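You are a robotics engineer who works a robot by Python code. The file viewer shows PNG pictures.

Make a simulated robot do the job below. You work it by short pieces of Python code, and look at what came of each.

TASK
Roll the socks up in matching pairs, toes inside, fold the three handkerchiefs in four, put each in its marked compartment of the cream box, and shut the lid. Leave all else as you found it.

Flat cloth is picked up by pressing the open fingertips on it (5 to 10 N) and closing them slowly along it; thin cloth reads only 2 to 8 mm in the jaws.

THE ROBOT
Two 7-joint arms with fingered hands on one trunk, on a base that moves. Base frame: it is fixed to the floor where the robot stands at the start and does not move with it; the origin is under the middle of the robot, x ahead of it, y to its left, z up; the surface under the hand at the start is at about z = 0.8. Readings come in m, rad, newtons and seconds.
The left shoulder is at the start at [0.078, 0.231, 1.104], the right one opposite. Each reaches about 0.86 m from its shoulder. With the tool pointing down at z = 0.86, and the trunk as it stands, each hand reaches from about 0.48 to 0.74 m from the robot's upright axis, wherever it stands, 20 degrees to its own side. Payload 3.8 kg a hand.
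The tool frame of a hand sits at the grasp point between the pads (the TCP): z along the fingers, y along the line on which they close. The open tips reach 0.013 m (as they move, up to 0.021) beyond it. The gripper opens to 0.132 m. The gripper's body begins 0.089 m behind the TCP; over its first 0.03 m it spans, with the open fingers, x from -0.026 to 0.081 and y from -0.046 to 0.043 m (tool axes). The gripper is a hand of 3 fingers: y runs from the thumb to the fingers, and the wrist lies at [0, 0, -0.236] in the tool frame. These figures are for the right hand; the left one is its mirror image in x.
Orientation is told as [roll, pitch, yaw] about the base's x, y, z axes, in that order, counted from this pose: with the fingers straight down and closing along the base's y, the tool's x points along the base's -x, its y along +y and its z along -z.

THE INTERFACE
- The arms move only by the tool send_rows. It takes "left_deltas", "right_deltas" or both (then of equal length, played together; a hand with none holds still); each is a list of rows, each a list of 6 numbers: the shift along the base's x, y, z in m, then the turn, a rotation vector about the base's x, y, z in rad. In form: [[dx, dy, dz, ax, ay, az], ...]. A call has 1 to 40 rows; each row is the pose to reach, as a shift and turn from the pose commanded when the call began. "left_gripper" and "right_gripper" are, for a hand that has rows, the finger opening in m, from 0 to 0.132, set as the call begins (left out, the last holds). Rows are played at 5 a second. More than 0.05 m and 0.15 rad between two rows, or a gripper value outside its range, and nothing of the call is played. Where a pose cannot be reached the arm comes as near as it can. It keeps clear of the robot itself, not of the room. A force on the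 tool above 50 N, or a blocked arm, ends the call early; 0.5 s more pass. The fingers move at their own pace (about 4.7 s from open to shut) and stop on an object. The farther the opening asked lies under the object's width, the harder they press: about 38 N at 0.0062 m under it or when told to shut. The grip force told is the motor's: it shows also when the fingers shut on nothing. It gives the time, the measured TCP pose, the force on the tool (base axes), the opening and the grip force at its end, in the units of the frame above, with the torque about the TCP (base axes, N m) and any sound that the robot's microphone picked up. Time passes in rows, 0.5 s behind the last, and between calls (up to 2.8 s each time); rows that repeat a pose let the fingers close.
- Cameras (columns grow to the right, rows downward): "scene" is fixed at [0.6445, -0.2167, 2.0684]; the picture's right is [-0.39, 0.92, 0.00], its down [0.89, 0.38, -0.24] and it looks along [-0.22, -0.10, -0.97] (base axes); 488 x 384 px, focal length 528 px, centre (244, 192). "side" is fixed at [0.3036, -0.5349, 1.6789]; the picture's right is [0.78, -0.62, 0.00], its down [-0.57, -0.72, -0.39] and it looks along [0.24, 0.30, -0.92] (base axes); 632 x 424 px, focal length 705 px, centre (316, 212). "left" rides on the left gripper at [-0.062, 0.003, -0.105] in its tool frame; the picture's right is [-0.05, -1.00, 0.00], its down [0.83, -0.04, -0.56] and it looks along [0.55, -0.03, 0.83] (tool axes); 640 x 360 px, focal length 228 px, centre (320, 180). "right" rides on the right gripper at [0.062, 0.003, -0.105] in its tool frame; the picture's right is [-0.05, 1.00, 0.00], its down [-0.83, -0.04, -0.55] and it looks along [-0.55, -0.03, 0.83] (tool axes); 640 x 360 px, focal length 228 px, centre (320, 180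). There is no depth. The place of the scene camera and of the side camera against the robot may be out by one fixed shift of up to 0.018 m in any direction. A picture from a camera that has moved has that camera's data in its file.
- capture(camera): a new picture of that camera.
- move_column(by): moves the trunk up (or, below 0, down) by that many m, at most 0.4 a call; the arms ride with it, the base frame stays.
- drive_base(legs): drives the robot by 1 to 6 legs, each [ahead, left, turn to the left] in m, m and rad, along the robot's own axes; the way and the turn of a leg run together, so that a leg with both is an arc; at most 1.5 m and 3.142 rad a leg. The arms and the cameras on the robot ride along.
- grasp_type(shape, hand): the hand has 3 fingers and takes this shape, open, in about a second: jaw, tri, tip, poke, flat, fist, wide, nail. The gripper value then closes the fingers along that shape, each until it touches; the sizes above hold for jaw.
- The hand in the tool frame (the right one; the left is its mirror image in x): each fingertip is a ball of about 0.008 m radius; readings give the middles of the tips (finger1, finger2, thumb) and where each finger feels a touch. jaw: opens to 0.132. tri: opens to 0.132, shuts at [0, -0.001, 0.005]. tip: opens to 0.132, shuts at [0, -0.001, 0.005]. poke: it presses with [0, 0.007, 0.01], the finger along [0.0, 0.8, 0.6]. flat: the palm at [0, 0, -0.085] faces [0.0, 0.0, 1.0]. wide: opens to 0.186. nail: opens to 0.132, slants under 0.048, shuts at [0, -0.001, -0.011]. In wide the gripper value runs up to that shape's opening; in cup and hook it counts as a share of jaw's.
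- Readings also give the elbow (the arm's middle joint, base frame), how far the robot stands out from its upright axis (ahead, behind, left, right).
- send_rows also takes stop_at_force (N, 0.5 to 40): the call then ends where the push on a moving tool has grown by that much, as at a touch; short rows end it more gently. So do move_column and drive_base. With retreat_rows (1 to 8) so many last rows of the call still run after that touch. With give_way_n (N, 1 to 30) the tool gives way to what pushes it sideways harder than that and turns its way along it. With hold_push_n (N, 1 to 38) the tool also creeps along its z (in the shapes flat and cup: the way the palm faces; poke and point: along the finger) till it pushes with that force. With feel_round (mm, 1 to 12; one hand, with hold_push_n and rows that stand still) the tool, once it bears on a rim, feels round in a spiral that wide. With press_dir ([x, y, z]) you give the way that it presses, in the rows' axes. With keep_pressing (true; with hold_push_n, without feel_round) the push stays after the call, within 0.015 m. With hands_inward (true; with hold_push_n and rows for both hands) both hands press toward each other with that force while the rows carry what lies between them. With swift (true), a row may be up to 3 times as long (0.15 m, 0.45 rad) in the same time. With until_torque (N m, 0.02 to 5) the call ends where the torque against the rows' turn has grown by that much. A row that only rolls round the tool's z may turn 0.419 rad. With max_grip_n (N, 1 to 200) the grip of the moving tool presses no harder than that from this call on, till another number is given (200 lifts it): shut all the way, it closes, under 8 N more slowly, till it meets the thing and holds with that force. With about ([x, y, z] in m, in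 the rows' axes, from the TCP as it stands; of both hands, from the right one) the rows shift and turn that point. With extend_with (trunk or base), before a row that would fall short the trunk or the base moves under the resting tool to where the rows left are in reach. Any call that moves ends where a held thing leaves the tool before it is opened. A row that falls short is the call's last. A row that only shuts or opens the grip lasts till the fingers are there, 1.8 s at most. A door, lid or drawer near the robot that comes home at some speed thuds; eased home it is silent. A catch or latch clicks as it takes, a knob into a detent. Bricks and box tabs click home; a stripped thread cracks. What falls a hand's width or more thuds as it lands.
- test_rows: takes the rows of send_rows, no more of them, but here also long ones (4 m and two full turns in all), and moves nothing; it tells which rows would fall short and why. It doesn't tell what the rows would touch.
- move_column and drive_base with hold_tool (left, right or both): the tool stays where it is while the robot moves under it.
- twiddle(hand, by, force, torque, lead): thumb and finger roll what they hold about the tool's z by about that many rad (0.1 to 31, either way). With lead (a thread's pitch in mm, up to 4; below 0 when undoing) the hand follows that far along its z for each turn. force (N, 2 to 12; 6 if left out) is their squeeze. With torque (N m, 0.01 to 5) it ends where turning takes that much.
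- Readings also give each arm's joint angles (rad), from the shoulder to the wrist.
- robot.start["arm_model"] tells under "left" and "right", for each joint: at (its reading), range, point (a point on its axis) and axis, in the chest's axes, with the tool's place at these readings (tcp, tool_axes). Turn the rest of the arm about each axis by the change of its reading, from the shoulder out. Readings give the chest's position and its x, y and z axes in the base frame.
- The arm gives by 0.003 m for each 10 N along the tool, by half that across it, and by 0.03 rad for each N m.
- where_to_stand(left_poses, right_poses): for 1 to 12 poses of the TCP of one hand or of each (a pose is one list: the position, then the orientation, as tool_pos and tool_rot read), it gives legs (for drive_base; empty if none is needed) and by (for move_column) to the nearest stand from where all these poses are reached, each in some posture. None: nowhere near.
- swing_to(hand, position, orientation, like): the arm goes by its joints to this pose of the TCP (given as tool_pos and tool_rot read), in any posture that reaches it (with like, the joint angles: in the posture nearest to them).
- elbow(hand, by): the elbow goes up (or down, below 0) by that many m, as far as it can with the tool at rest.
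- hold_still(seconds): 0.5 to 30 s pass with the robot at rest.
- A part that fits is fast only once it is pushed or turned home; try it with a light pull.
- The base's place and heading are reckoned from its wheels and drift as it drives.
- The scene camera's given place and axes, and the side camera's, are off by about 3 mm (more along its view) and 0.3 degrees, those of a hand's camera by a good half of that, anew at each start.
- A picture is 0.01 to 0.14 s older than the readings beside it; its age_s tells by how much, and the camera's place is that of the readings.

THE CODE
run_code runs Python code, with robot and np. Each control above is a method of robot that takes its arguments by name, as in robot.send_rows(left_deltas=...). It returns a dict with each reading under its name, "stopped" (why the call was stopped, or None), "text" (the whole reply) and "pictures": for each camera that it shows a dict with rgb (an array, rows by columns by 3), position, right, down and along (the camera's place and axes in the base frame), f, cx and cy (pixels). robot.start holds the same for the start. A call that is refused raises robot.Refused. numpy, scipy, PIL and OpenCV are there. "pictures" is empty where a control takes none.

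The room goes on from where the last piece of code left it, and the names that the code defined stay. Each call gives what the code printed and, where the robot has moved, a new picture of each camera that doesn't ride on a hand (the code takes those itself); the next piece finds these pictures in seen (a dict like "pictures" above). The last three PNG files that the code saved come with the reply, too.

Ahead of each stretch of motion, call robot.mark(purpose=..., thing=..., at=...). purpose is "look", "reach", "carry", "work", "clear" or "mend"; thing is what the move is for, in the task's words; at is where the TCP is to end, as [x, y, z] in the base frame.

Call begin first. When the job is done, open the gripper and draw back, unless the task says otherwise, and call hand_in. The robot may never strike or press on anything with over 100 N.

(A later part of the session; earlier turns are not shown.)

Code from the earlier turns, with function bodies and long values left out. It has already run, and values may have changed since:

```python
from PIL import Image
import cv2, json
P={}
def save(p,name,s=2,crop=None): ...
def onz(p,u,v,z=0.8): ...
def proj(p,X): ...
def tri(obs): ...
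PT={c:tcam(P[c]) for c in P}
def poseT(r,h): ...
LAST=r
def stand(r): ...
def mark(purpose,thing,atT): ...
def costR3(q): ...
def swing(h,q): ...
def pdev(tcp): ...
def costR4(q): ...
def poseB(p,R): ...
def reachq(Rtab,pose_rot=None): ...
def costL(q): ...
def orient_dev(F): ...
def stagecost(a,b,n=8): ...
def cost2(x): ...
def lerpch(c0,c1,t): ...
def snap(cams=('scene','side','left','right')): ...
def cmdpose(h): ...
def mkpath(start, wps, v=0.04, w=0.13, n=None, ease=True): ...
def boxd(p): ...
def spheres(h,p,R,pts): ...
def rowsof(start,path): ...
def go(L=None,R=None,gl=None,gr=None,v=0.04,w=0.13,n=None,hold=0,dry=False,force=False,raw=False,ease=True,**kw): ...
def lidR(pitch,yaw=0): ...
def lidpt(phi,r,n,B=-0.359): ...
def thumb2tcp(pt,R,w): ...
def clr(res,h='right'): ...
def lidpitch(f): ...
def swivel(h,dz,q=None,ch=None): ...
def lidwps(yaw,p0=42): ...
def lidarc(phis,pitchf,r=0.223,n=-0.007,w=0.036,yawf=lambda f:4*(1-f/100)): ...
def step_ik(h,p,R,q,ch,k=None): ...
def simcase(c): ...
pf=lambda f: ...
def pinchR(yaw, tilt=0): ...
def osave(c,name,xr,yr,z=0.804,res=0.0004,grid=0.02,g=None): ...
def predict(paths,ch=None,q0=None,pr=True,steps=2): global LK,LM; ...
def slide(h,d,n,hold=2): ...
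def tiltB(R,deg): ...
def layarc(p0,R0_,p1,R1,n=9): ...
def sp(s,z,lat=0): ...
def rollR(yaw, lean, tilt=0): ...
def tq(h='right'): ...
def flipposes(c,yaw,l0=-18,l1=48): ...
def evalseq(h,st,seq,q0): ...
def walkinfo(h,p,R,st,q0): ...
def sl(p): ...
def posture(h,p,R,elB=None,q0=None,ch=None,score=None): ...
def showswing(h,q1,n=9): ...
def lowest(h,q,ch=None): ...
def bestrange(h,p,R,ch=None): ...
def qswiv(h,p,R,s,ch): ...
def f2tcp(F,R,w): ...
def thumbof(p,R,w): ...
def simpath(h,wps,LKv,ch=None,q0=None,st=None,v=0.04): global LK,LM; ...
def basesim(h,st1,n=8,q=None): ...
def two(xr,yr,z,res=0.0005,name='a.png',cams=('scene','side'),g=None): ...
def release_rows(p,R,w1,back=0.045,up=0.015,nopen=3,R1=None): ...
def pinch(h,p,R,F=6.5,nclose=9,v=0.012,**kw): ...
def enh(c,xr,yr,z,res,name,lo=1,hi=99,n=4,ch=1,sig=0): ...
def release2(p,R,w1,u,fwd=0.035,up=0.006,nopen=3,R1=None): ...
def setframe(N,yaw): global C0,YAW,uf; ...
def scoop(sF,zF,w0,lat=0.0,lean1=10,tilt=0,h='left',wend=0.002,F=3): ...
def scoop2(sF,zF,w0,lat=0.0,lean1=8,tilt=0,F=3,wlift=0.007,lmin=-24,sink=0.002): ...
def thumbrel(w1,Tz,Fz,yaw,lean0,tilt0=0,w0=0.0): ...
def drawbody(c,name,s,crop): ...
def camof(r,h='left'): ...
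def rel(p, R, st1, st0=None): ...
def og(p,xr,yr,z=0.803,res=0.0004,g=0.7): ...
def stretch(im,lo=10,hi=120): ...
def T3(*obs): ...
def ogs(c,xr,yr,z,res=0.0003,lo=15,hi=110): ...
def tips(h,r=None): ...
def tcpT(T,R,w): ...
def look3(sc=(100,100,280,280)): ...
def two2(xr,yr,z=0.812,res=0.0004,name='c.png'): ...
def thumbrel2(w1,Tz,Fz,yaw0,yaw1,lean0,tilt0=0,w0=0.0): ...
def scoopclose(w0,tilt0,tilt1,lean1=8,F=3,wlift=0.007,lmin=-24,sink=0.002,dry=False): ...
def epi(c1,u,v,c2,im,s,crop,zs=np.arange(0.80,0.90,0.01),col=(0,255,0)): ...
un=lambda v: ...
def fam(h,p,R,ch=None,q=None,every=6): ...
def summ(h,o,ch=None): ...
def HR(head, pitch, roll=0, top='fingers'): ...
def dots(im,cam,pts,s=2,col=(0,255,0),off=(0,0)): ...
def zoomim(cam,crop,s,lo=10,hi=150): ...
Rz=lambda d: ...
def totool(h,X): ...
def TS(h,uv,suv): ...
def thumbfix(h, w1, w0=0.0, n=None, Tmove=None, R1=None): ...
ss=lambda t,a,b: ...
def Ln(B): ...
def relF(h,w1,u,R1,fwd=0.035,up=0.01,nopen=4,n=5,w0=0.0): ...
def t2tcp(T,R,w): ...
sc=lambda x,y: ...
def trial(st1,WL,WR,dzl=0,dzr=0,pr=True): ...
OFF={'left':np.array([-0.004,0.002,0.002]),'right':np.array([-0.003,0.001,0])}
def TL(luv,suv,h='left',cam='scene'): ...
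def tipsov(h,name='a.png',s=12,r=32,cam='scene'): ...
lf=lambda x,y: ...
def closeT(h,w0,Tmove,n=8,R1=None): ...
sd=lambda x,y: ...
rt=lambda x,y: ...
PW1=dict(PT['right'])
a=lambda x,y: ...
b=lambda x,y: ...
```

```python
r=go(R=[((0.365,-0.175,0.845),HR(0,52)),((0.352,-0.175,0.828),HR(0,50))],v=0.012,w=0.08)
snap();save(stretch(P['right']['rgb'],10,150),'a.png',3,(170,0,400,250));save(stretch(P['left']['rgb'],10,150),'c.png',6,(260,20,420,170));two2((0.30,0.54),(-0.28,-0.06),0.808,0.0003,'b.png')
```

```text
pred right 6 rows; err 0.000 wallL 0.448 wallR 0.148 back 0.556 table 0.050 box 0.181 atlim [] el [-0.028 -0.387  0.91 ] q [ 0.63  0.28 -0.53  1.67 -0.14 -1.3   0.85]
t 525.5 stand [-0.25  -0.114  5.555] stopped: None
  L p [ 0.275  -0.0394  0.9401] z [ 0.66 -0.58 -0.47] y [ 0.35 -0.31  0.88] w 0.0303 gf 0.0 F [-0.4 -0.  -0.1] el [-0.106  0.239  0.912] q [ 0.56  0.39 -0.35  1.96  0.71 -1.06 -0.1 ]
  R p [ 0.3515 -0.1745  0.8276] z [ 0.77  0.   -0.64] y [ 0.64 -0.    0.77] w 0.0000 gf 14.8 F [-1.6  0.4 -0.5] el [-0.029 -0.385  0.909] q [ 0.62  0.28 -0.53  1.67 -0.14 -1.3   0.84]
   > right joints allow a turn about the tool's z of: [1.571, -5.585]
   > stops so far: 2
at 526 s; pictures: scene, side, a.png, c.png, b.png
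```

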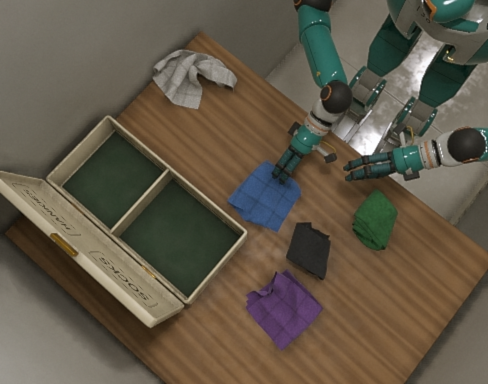

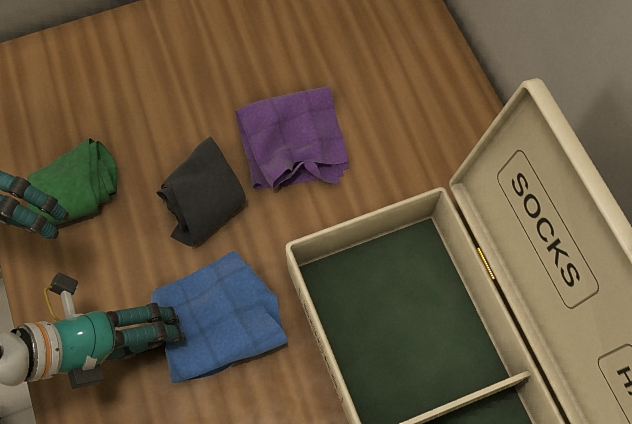

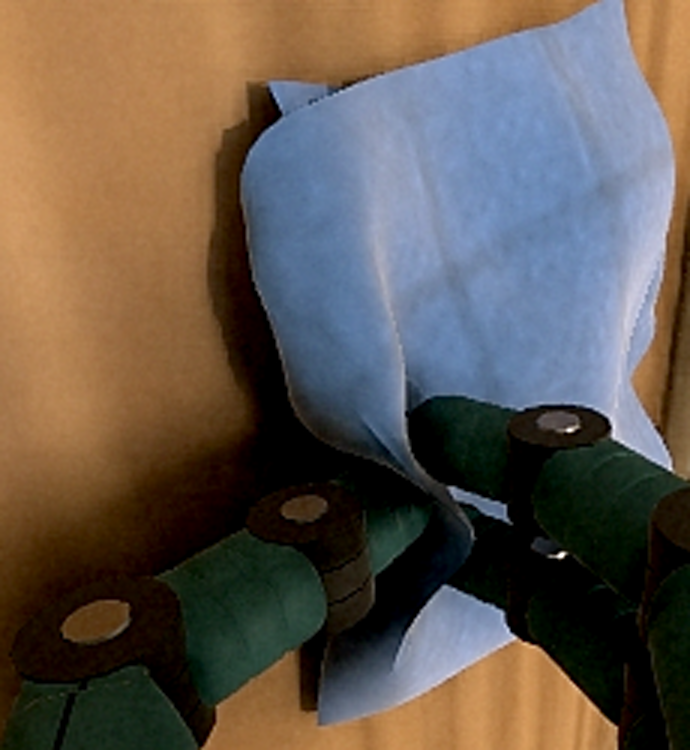

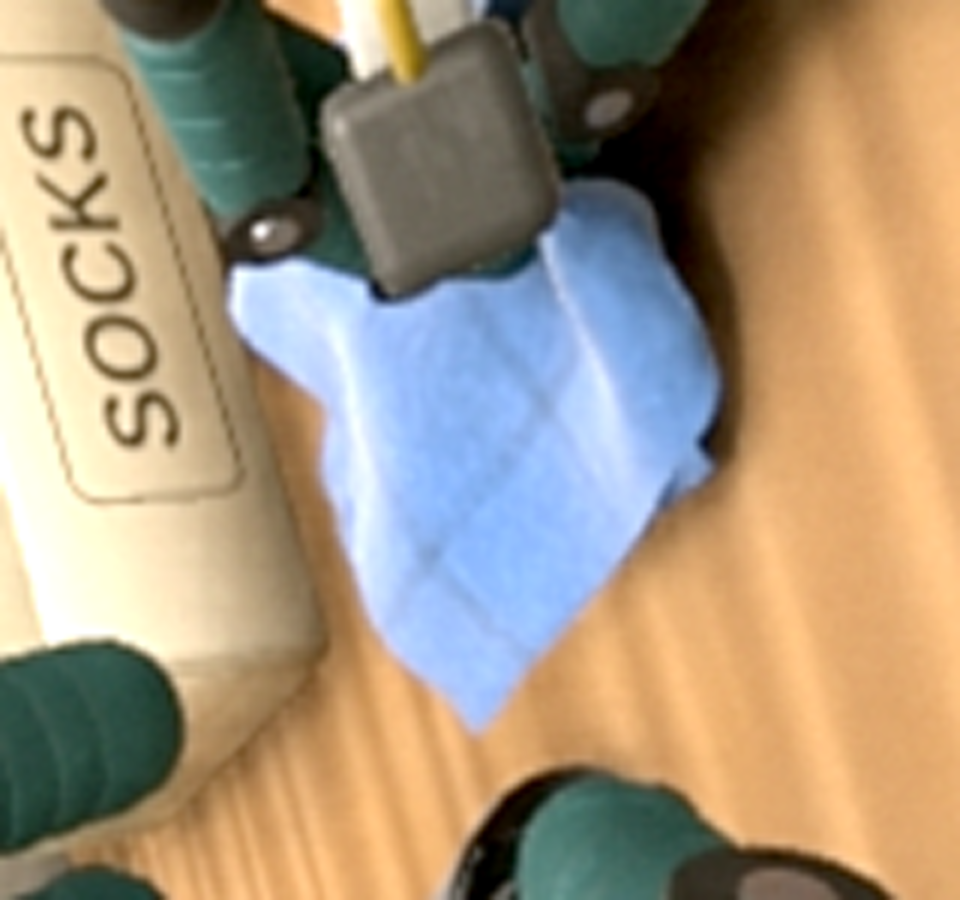

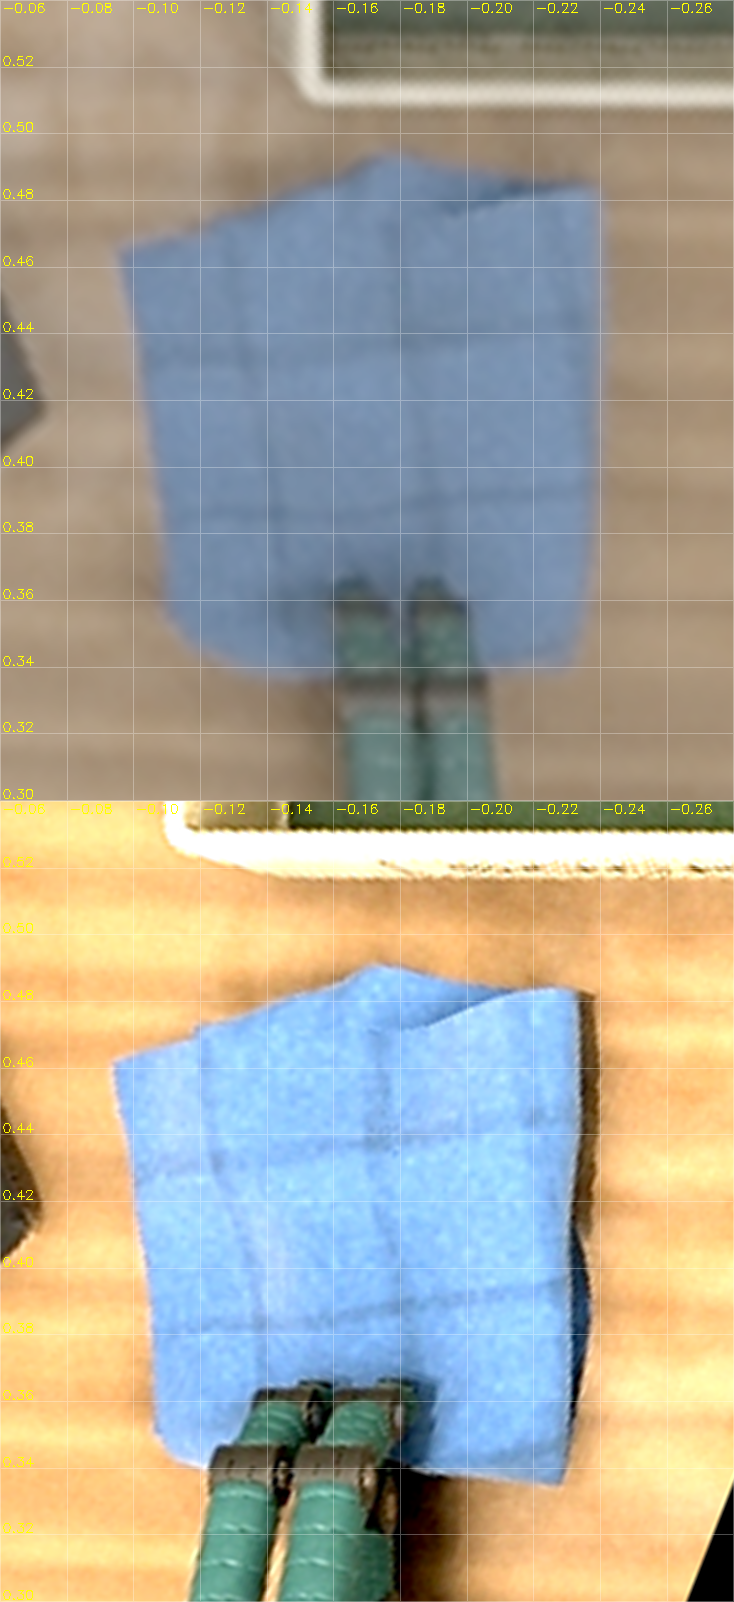

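```python
print(T3(('right',259.7,27.3),('left',378.3,96.6)),T3(('right',170+620/3,0),('left',260+478/6,20+735/6)))
save(stretch(P['right']['rgb'],5,120),'a.png',10,(235,0,345,80));save(stretch(P['left']['rgb'],10,170),'c.png',14,(325,60,395,150))
```

```text
(array([ 0.3431, -0.1101,  0.8145]), [array([11. , -6.7]), array([ 3.6, -3.6])]) (array([ 0.4823, -0.0983,  0.7888]), [array([6.5, 1.1]), array([ 3.2, -0.3])])
at 526 s; pictures: a.png, c.png
```

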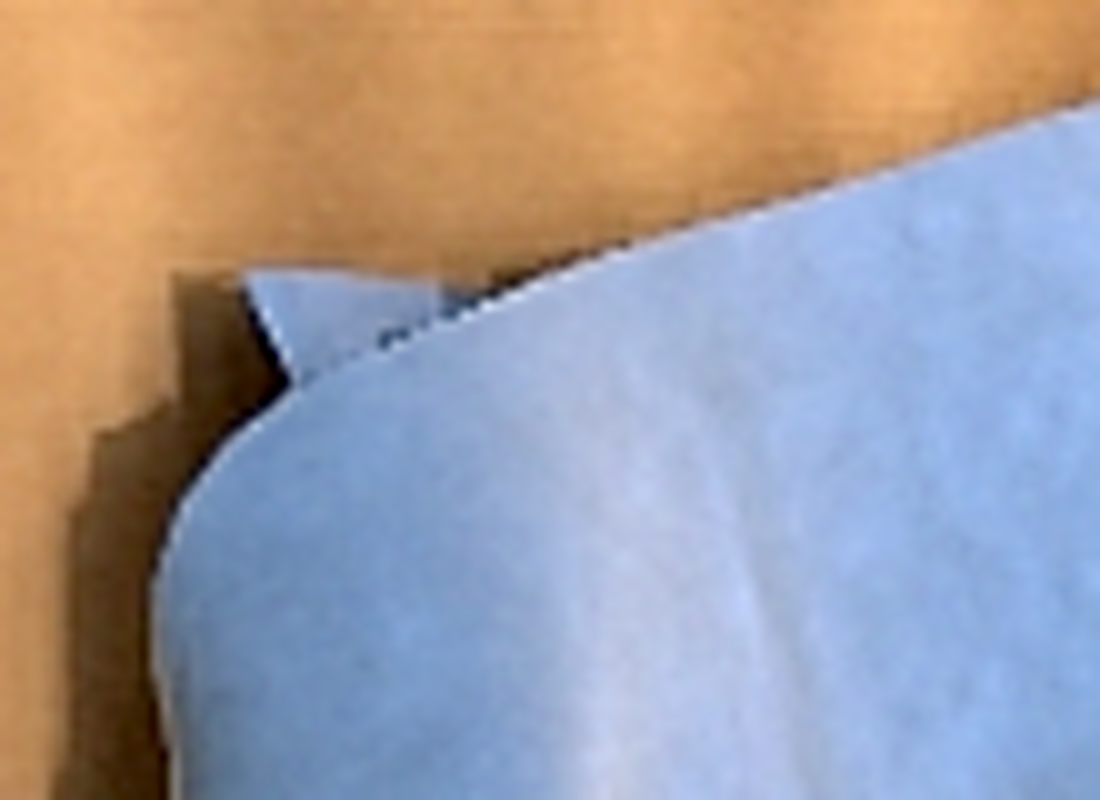

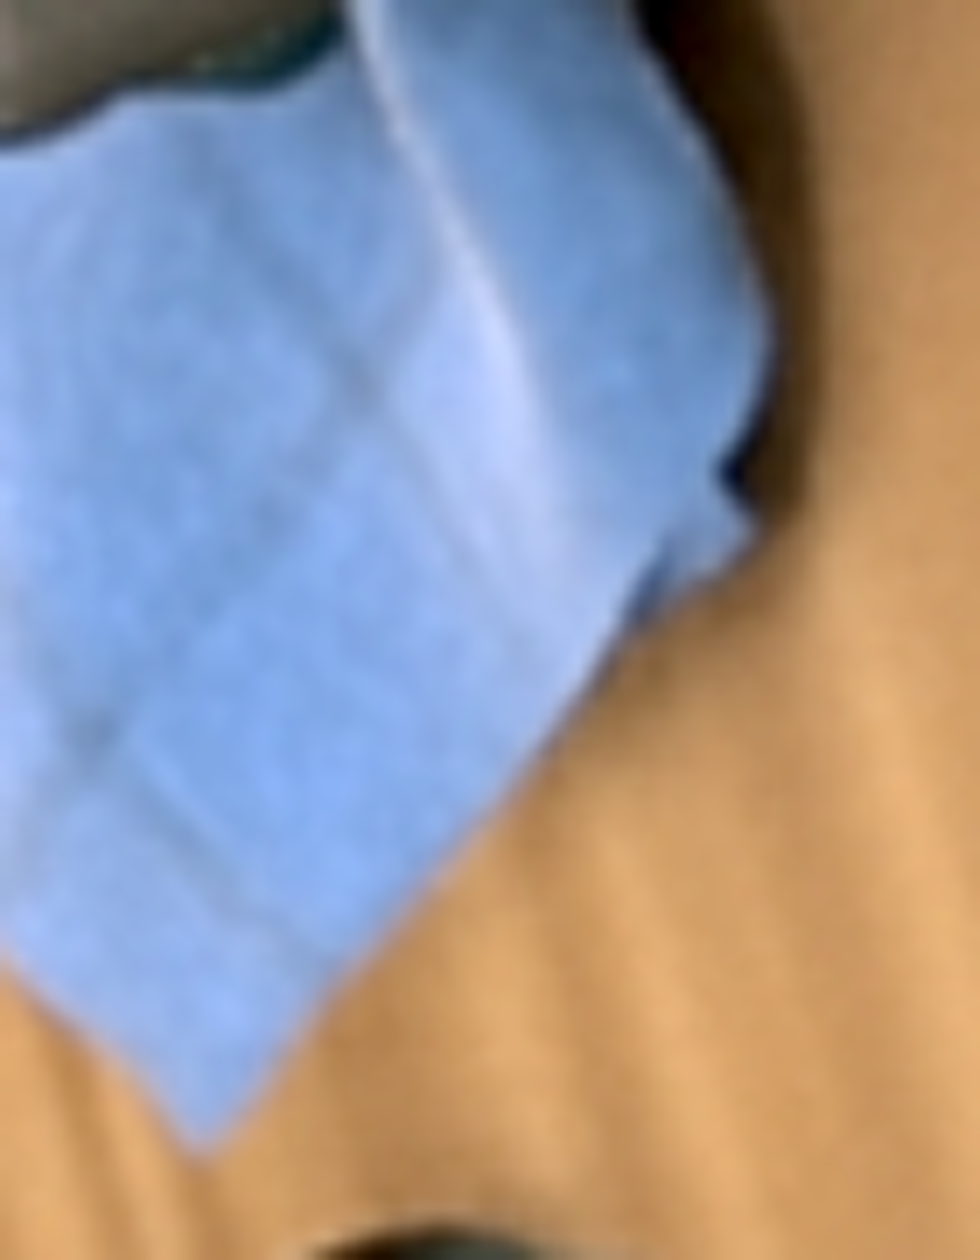

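```python
RR=thumbfix('right',0.03,n=9,Tmove=lambda t:np.array([-0.045,0,0.004])*ss(t,0.35,1))
mark('clear','blue handkerchief',RR[-1][0])
r=go(R=RR,raw=True,gr=0.03)
snap();save(stretch(P['right']['rgb'],10,150),'a.png',3,(170,0,440,250));save(stretch(P['left']['rgb'],10,150),'c.png',6,(260,20,420,170));two2((0.30,0.54),(-0.28,-0.06),0.808,0.0003,'b.png')
```

```text
pred right 9 rows; err 0.000 wallL 0.448 wallR 0.142 back 0.581 table 0.051 box 0.202 atlim [] el [-0.046 -0.393  0.9  ] q [ 0.57  0.28 -0.55  1.83 -0.17 -1.4   0.84]
t 527.8 stand [-0.25  -0.114  5.555] stopped: None
  L p [ 0.275  -0.0394  0.9406] z [ 0.66 -0.58 -0.47] y [ 0.35 -0.31  0.88] w 0.0303 gf 0.1 F [-0.6 -0.3 -0.1] el [-0.106  0.239  0.912] q [ 0.57  0.39 -0.35  1.96  0.71 -1.06 -0.1 ]
  R p [ 0.3162 -0.175   0.8438] z [ 0.77  0.   -0.64] y [ 0.64 -0.    0.77] w 0.0306 gf 0.0 F [-1.4  0.4 -0.4] el [-0.044 -0.395  0.9  ] q [ 0.57  0.29 -0.55  1.83 -0.17 -1.41  0.85]
   > right joints allow a turn about the tool's z of: [1.396, -5.76]
   > stops so far: 2
at 528 s; pictures: scene, side, a.png, c.png, b.png
```

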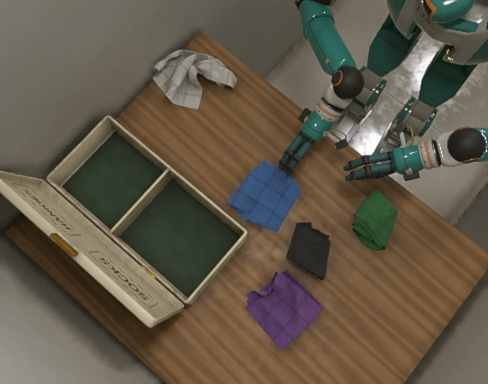

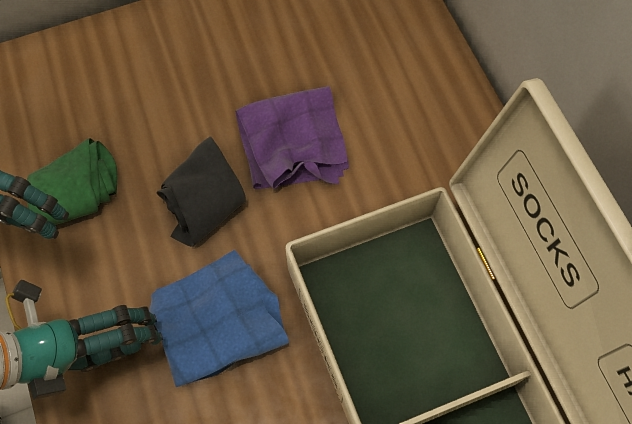

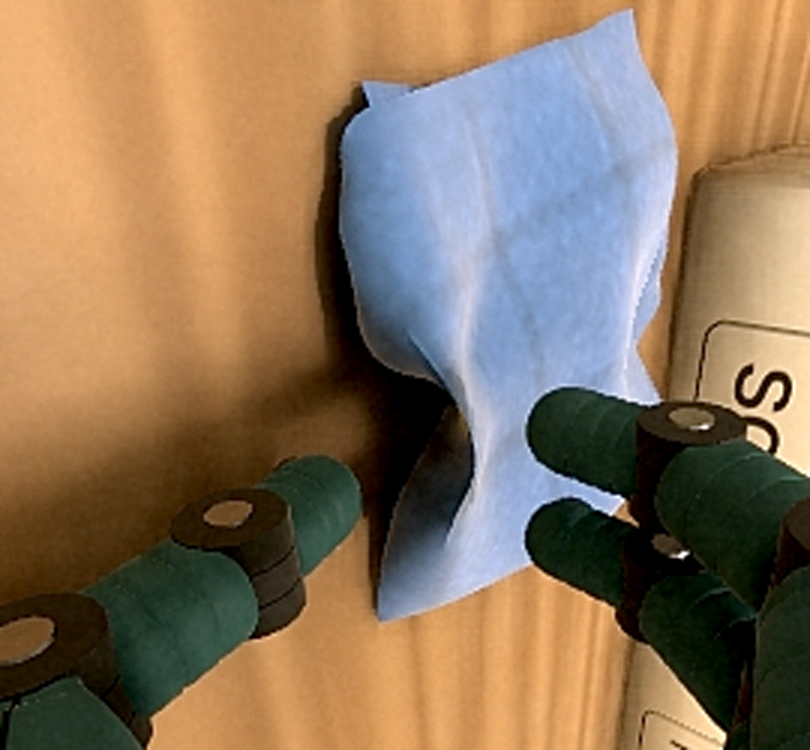

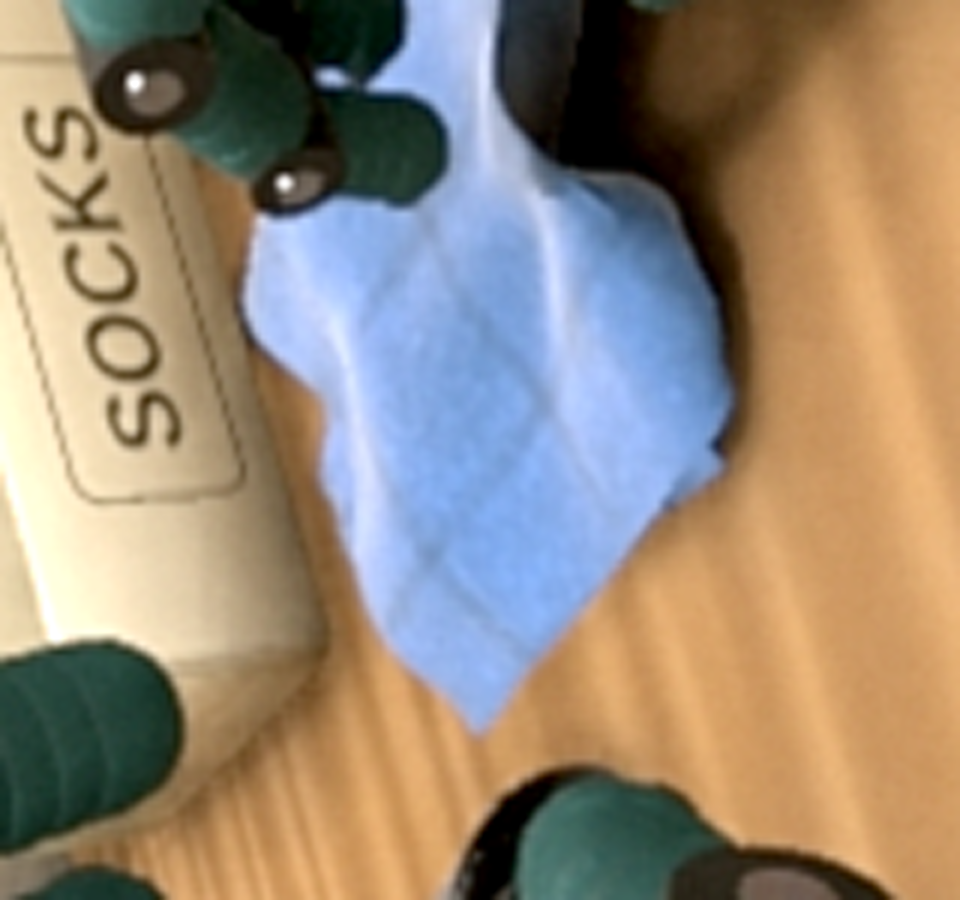

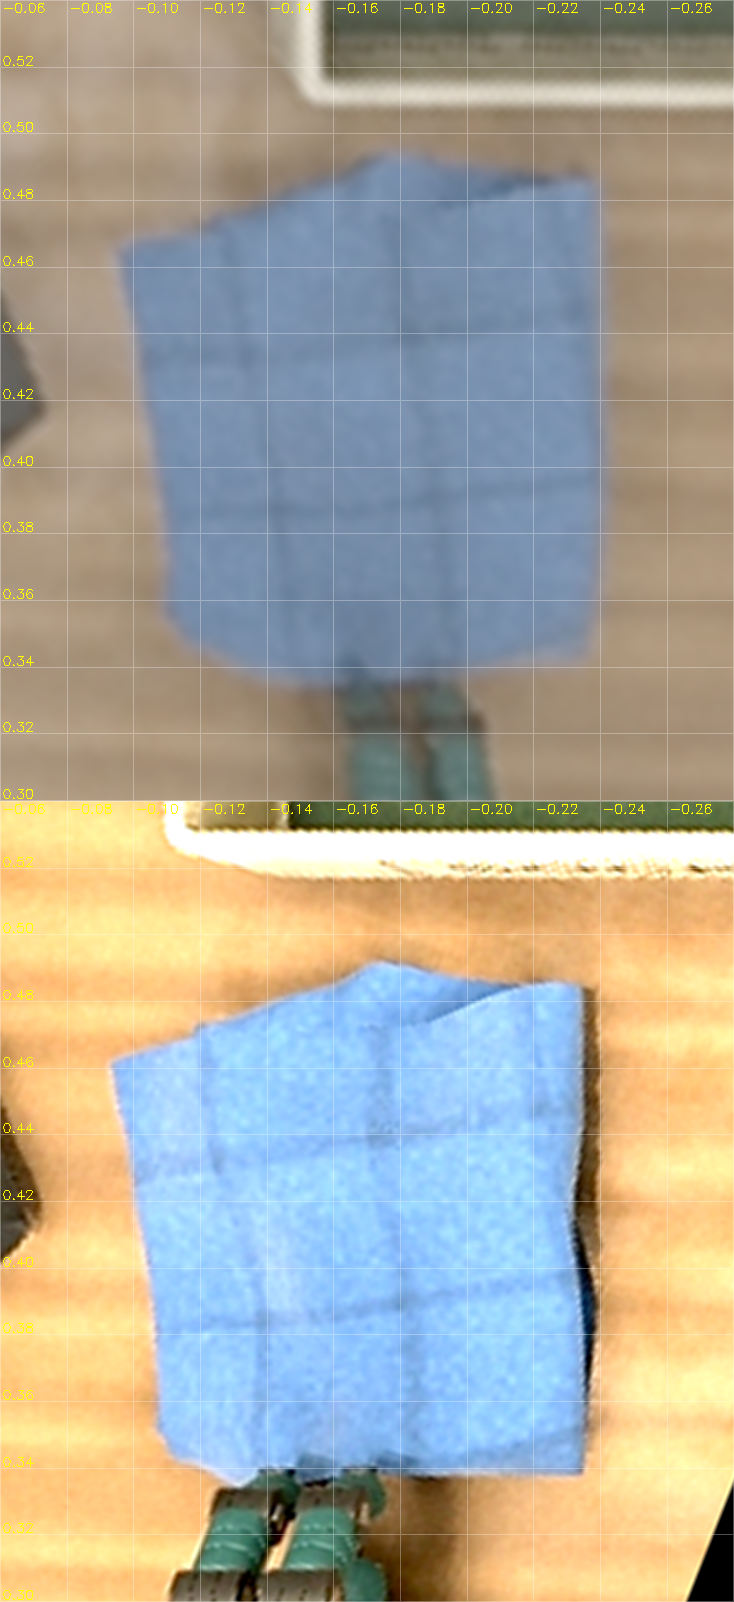

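```python
st1=stand(LAST)
for hd,pt in ((-50,45),(-70,45),(-90,40)):
    W=[((0.29,-0.24,0.885),HR(hd*0.4,48)),((0.235,-0.37,0.862),HR(hd,pt)),((0.245,-0.43,0.828),HR(hd,pt)),((0.27,-0.40,1.0),HR(hd*0.5,55)),((0.33,-0.26,1.15),HR(10,66)),((0.36,-0.16,1.235),HR(45,72))]
    o=trial(st1,None,W)['right'];print([round(float(x[2][3][1]),2) for x in o[::3]])
```

```text
r dz 0 sw0 30 True err 0.0002 elB -0.481..-0.382 sw 23 q2min 0.24 q4 1.85..2.33 q6 -1.98..-1.42 q7 0.04..1.14 qend [ 1.1   0.5   0.03  1.85  0.89 -1.42  0.04] tb 0.060 box 0.250
[-0.39, -0.38, -0.4, -0.45, -0.48, -0.48, -0.45, -0.43, -0.42]
  r dz 0 sw0 30 True err 0.0002 elB -0.392..-0.308 sw 5 q2min -0.03 q4 1.75..2.30 q6 -1.99..-1.47 q7 -0.14..1.15 qend [ 1.13  0.26  0.22  1.85  0.73 -1.6  -0.14] tb 0.057 box 0.221
[-0.39, -0.36, -0.34, -0.31, -0.35, -0.38, -0.39, -0.38, -0.36, -0.35]
  r dz 0 sw0 30 True err 0.0001 elB -0.389..-0.244 sw -8 q2min -0.22 q4 1.56..2.27 q6 -1.99..-1.47 q7 -0.29..1.27 qend [ 1.18  0.09  0.38  1.85  0.58 -1.72 -0.29] tb 0.064 box 0.193
[-0.39, -0.35, -0.32, -0.26, -0.25, -0.28, -0.3, -0.31, -0.32, -0.31, -0.3, -0.3]
at 528 s; pictures: none, as the robot has not moved
```

```python
mark('reach','white handkerchief',(0.245,-0.425,0.83))
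r=go(R=[((0.29,-0.24,0.885),HR(-28,50)),((0.235,-0.37,0.862),HR(-70,48))],v=0.035)
snap();save(stretch(P['right']['rgb'],10,190),'a.png',2);save(stretch(P['scene']['rgb'],20,170),'b.png',9,(145,35,265,125))
```

```text
pred right 11 rows; err 0.000 wallL 0.450 wallR 0.146 back 0.610 table 0.072 box 0.235 atlim [np.int64(6)] el [-0.07  -0.314  0.887] q [ 0.54 -0.01 -0.14  1.77 -0.88 -1.99  1.17]
   alt right elbow B range -0.389 -0.267 end [-0.087 -0.267  0.889] ok True
t 530.5 stand [-0.25  -0.114  5.555] stopped: None
  L p [ 0.2751 -0.0394  0.9402] z [ 0.66 -0.58 -0.47] y [ 0.35 -0.31  0.88] w 0.0303 gf 0.1 F [-0.7 -0.   0. ] el [-0.106  0.238  0.913] q [ 0.56  0.39 -0.35  1.96  0.71 -1.06 -0.11]
  R p [ 0.235  -0.3697  0.8628] z [ 0.25 -0.7  -0.67] y [ 0.23 -0.63  0.74] w 0.0306 gf 0.1 F [-1.5  1.1  0. ] el [-0.087 -0.267  0.89 ] q [ 0.52 -0.18  0.01  1.77 -1.05 -1.84  1.06]
   > right joints allow a turn about the tool's z of: [0.175, -4.189]
   > stops so far: 2
at 530 s; pictures: scene, side, a.png, b.png
```

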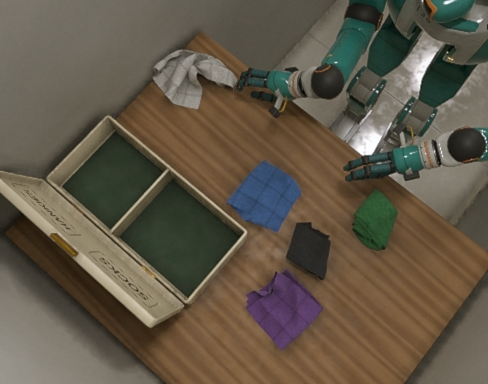

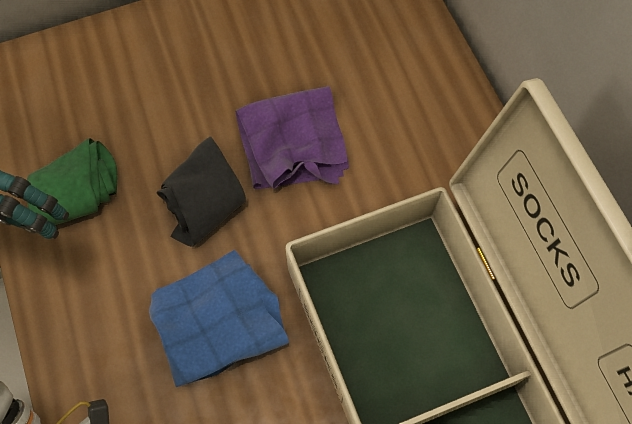

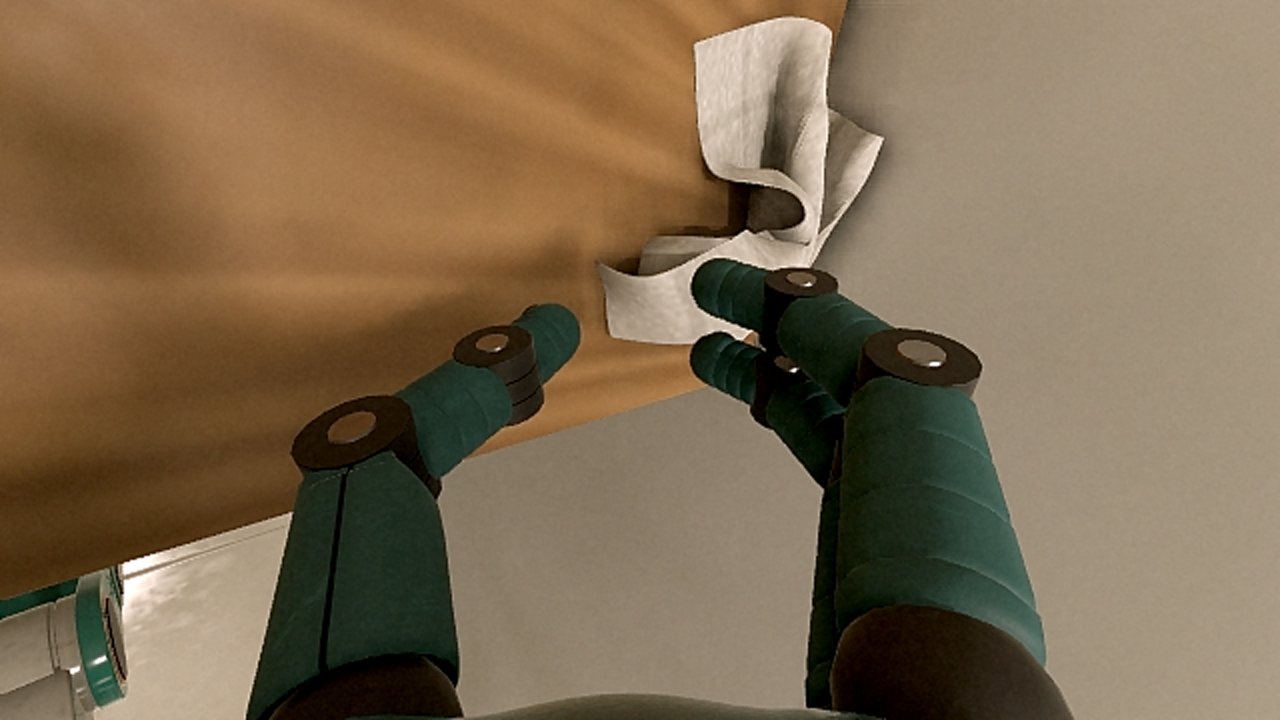

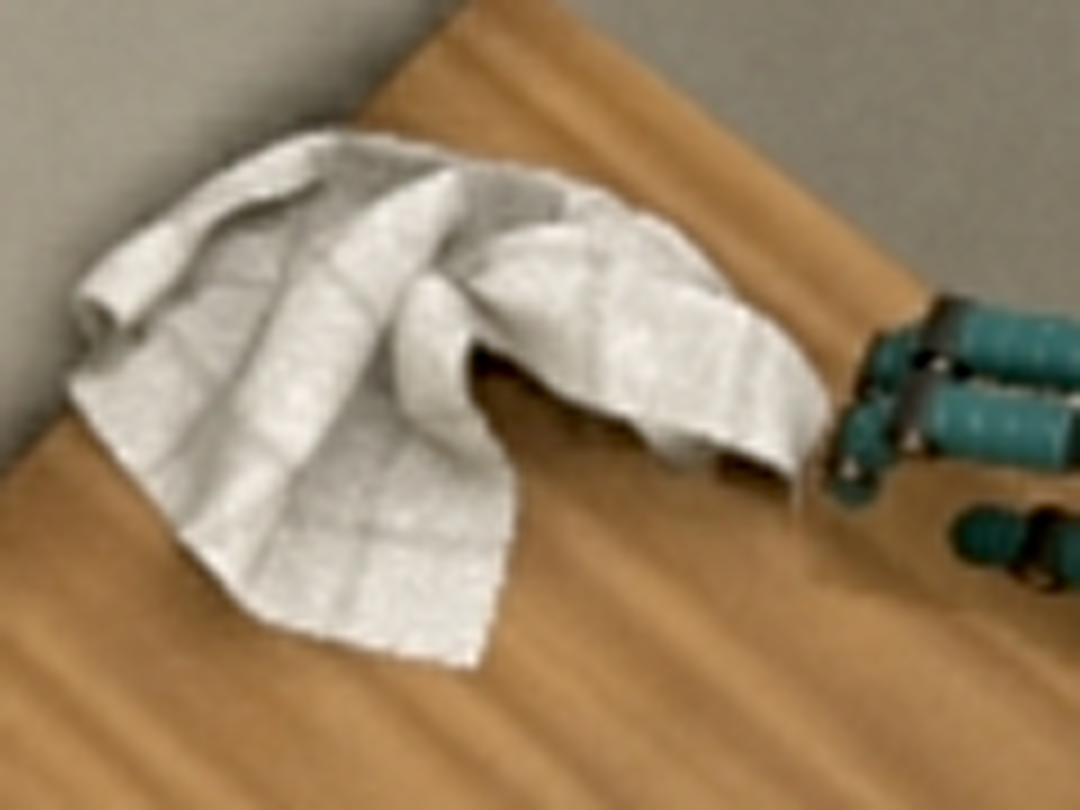

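```python
save(stretch(P['right']['rgb'],10,170),'a.png',9,(280,70,420,185))
a=lambda x,y:(x/6-0.42,150+y/6-0.42)
for nm,u,v in [('W2',(405,108),(298.3,130)),('W3',(62,187),(304.5,168)),('W1',(920,320),(347,21.5)),('bump',(558,435),(374,115))]:
    X,e=tri([(PW1,*a(*u)),(PT['right'],*v)]);print(nm,X.round(4),e,totool('right',X))
TL((298.3,130),(145+800/9-0.45,35+510/9-0.45),'right');TL((347,21.5),(145+478/9-0.45,35+668/9-0.45),'right');tipsov('right','b.png')
```

```text
W2 [ 0.2445 -0.4141  0.8001] [array([-2.7, -1.3]), array([ 1.9, -2.2])] [-0.0063 -0.0165  0.0753]
W3 [ 0.2094 -0.4325  0.7979] [array([-4. , -2.1]), array([ 2.2, -2.4])] [-0.0455 -0.0146  0.0807]
W1 [ 0.3375 -0.456   0.7952] [array([-2.1, -0.3]), array([ 1.7, -3.2])] [0.0667 0.0278 0.1315]
bump [ 0.2661 -0.4645  0.8367] [array([-1. , -0.2]), array([ 0.7, -0.9])] [-0.0033  0.0475  0.0915]
[ 0.2423 -0.4201  0.7915] [-0.4 -1.5] tool [-0.0104 -0.0195  0.0848]
[ 0.3388 -0.4611  0.7885] [-1.  -2.1] tool [0.0662 0.0264 0.1399]
at 530 s; pictures: a.png, b.png
```

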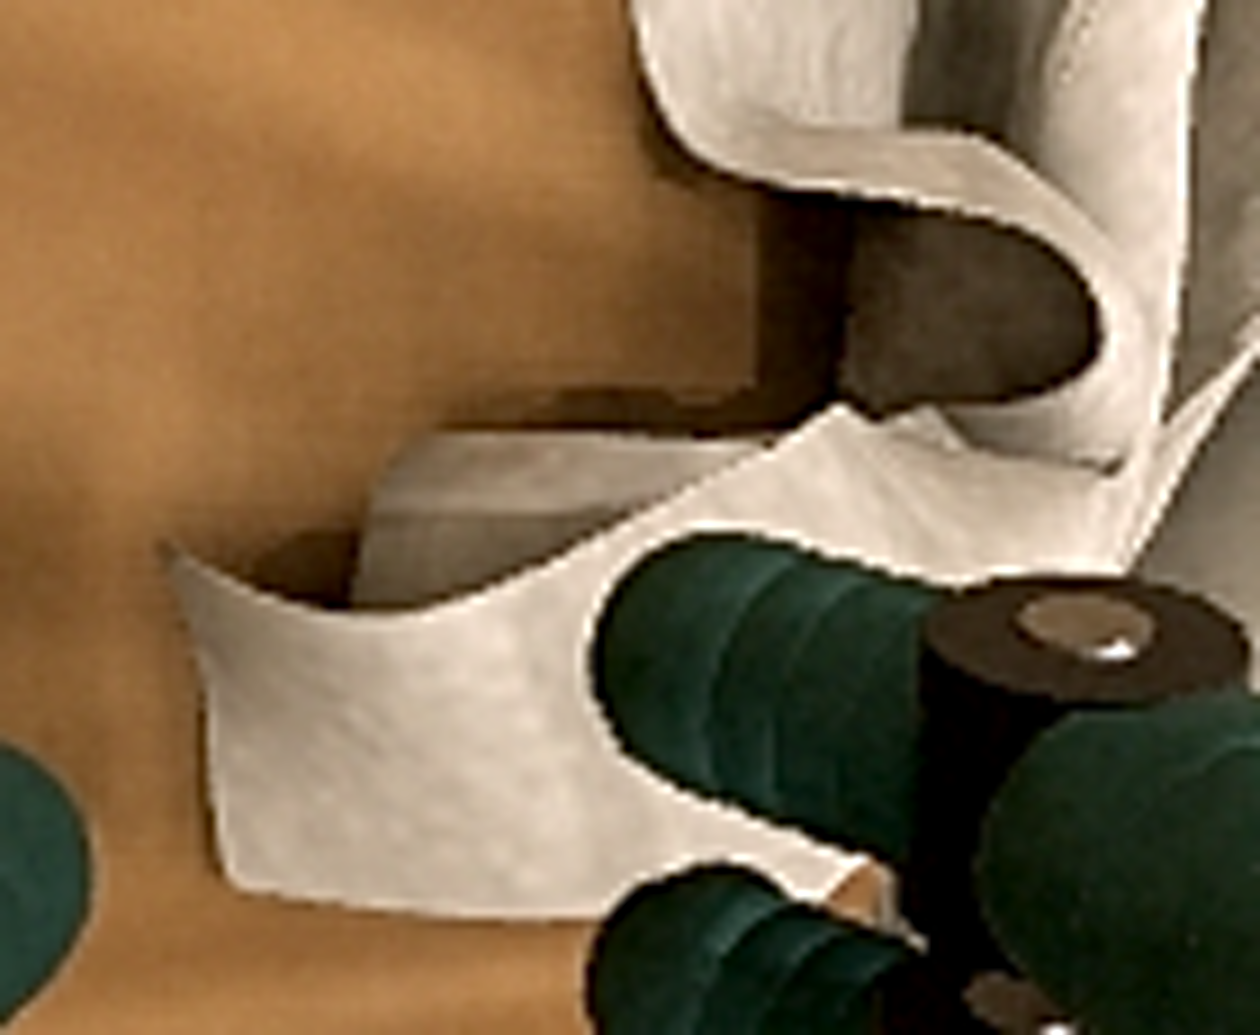

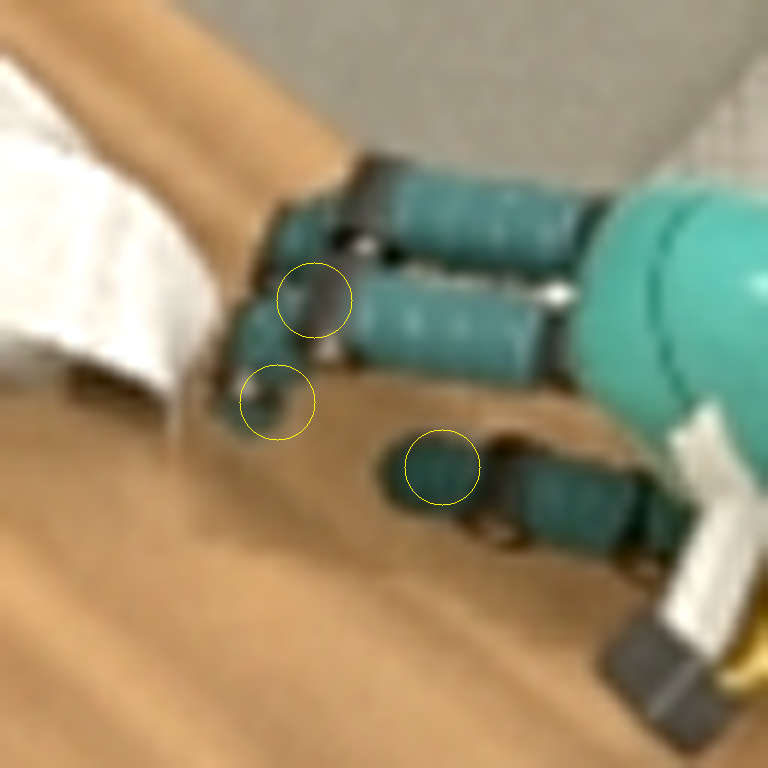

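```python
OFF['right']=np.array([-0.0066,0.0043,0])
Rg=HR(-64,26)
W=[(t2tcp((0.226,-0.398,0.835),HR(-66,36),0.024),HR(-66,36)),(t2tcp((0.226,-0.403,0.811),Rg,0.024),Rg)]
r=go(R=W,gr=0.024,v=0.015,w=0.08)
snap();save(stretch(P['right']['rgb'],10,170),'a.png',5,(220,40,440,230));tipsov('right','b.png')
```

```text
pred right 7 rows; err 0.000 wallL 0.521 wallR 0.183 back 0.607 table 0.074 box 0.231 atlim [] el [-0.071 -0.293  0.89 ] q [ 0.55 -0.11  0.33  1.85 -0.64 -1.88  0.79]
   alt right elbow B range -0.273 -0.265 end [-0.07  -0.271  0.896] ok True
t 532.3 stand [-0.25  -0.114  5.555] stopped: None
  L p [ 0.2751 -0.0394  0.9401] z [ 0.66 -0.58 -0.47] y [ 0.35 -0.31  0.88] w 0.0303 gf 0.2 F [-0.6  0.  -0.3] el [-0.106  0.238  0.913] q [ 0.56  0.39 -0.35  1.96  0.71 -1.06 -0.1 ]
  R p [ 0.2339 -0.4185  0.8237] z [ 0.19 -0.4  -0.9 ] y [ 0.39 -0.81  0.44] w 0.0235 gf 0.0 F [-1.1  1.  -0.3] el [-0.07  -0.292  0.891] q [ 0.56 -0.12  0.33  1.85 -0.64 -1.88  0.79]
   > right joints allow a turn about the tool's z of: [0.698, -4.014]
   > stops so far: 2
at 532 s; pictures: scene, side, a.png, b.png
```

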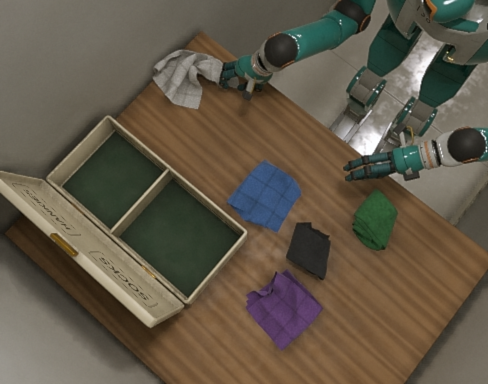

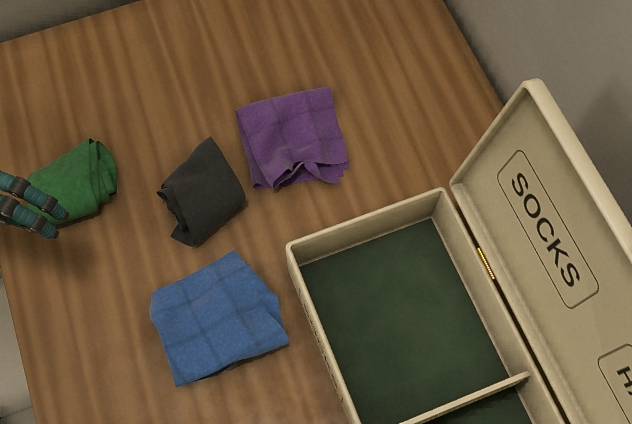

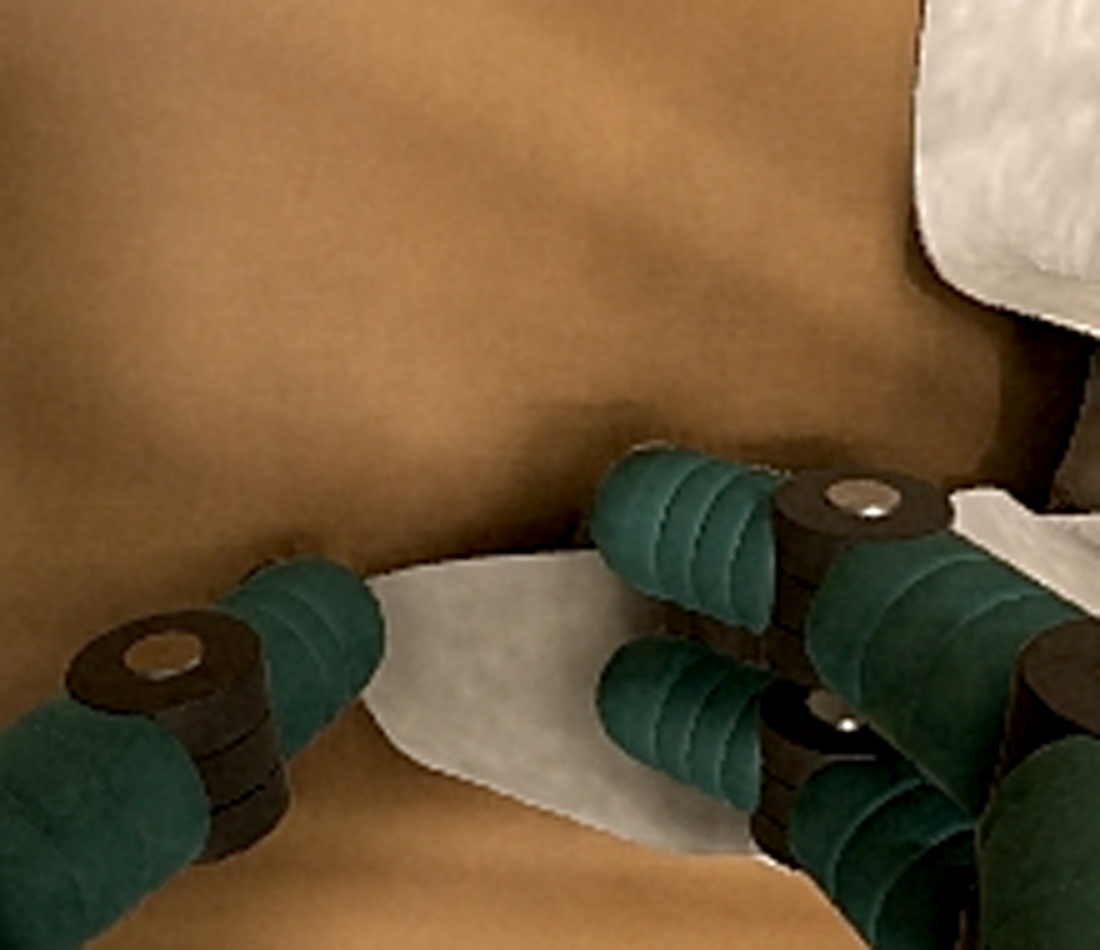

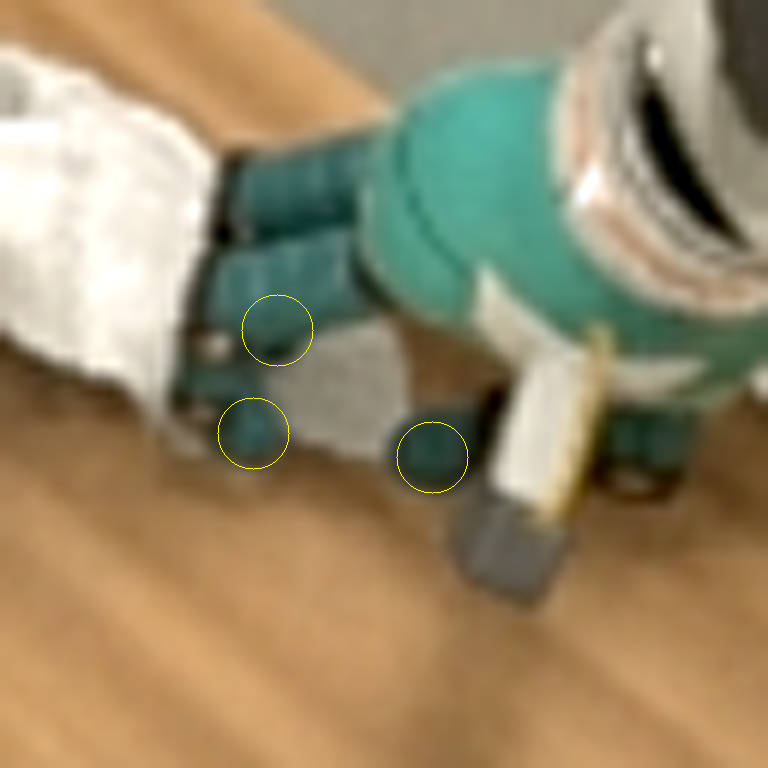

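```python
p,R=poseT(LAST,'right');c=proj(PT['scene'],p).astype(int);x0,y0=c[0]-18,c[1]-16;s=24
im=cv2.resize(stretch(P['scene']['rgb'],10,150)[y0:y0+36,x0:x0+36],None,fx=s,fy=s,interpolation=cv2.INTER_CUBIC)
lf=lambda x,y:(220+x/5-0.4,40+y/5-0.4)
for uv,col in [((368,578),(255,255,0)),((585,548),(255,0,0)),((364,700),(0,255,0)),((415,762),(255,0,255))]:
    for z in (0.80,0.81,0.82,0.83):
        X=onz(PT['right'],*lf(*uv),z);q=proj(PT['scene'],X-OFF['right']);xy=(int((q[0]-x0+0.5)*s),int((q[1]-y0+0.5)*s))
        cv2.circle(im,xy,3,col,-1);cv2.putText(im,'%d'%round(z*100),xy,0,0.4,col,1);print(uv,X.round(3),totool('right',X))
Image.fromarray(im).save('a.png');save(stretch(P['right']['rgb'],5,120),'b.png',10,(260,120,370,220))
```

```text
(368, 578) [ 0.229 -0.414  0.8  ] [-0.002  -0.0162  0.0185]
(368, 578) [ 0.233 -0.409  0.81 ] [ 0.0033 -0.0145  0.0081]
(368, 578) [ 0.236 -0.403  0.82 ] [ 0.0087 -0.0129 -0.0022]
(368, 578) [ 0.24  -0.398  0.83 ] [ 0.014  -0.0113 -0.0126]
(585, 548) [ 0.239 -0.442  0.8  ] [-0.0058  0.0109  0.0317]
(585, 548) [ 0.242 -0.435  0.81 ] [-0.0002  0.0102  0.0202]
(585, 548) [ 0.244 -0.427  0.82 ] [0.0055 0.0096 0.0088]
(585, 548) [ 0.247 -0.42   0.83 ] [ 0.0111  0.0089 -0.0027]
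(364, 700) [ 0.213 -0.419  0.8  ] [-0.0189 -0.0185  0.0174]
(364, 700) [ 0.218 -0.413  0.81 ] [-0.0122 -0.0167  0.0071]
(364, 700) [ 0.223 -0.408  0.82 ] [-0.0054 -0.0149 -0.0031]
(364, 700) [ 0.227 -0.402  0.83 ] [ 0.0013 -0.0131 -0.0134]
(415, 762) [ 0.204 -0.429  0.8  ] [-0.0311 -0.0133  0.02  ]
(415, 762) [ 0.21  -0.423  0.81 ] [-0.0233 -0.0119  0.0095]
(415, 762) [ 0.216 -0.416  0.82 ] [-0.0155 -0.0105 -0.001 ]
(415, 762) [ 0.221 -0.41   0.83 ] [-0.0078 -0.0091 -0.0114]
at 532 s; pictures: a.png, b.png
```

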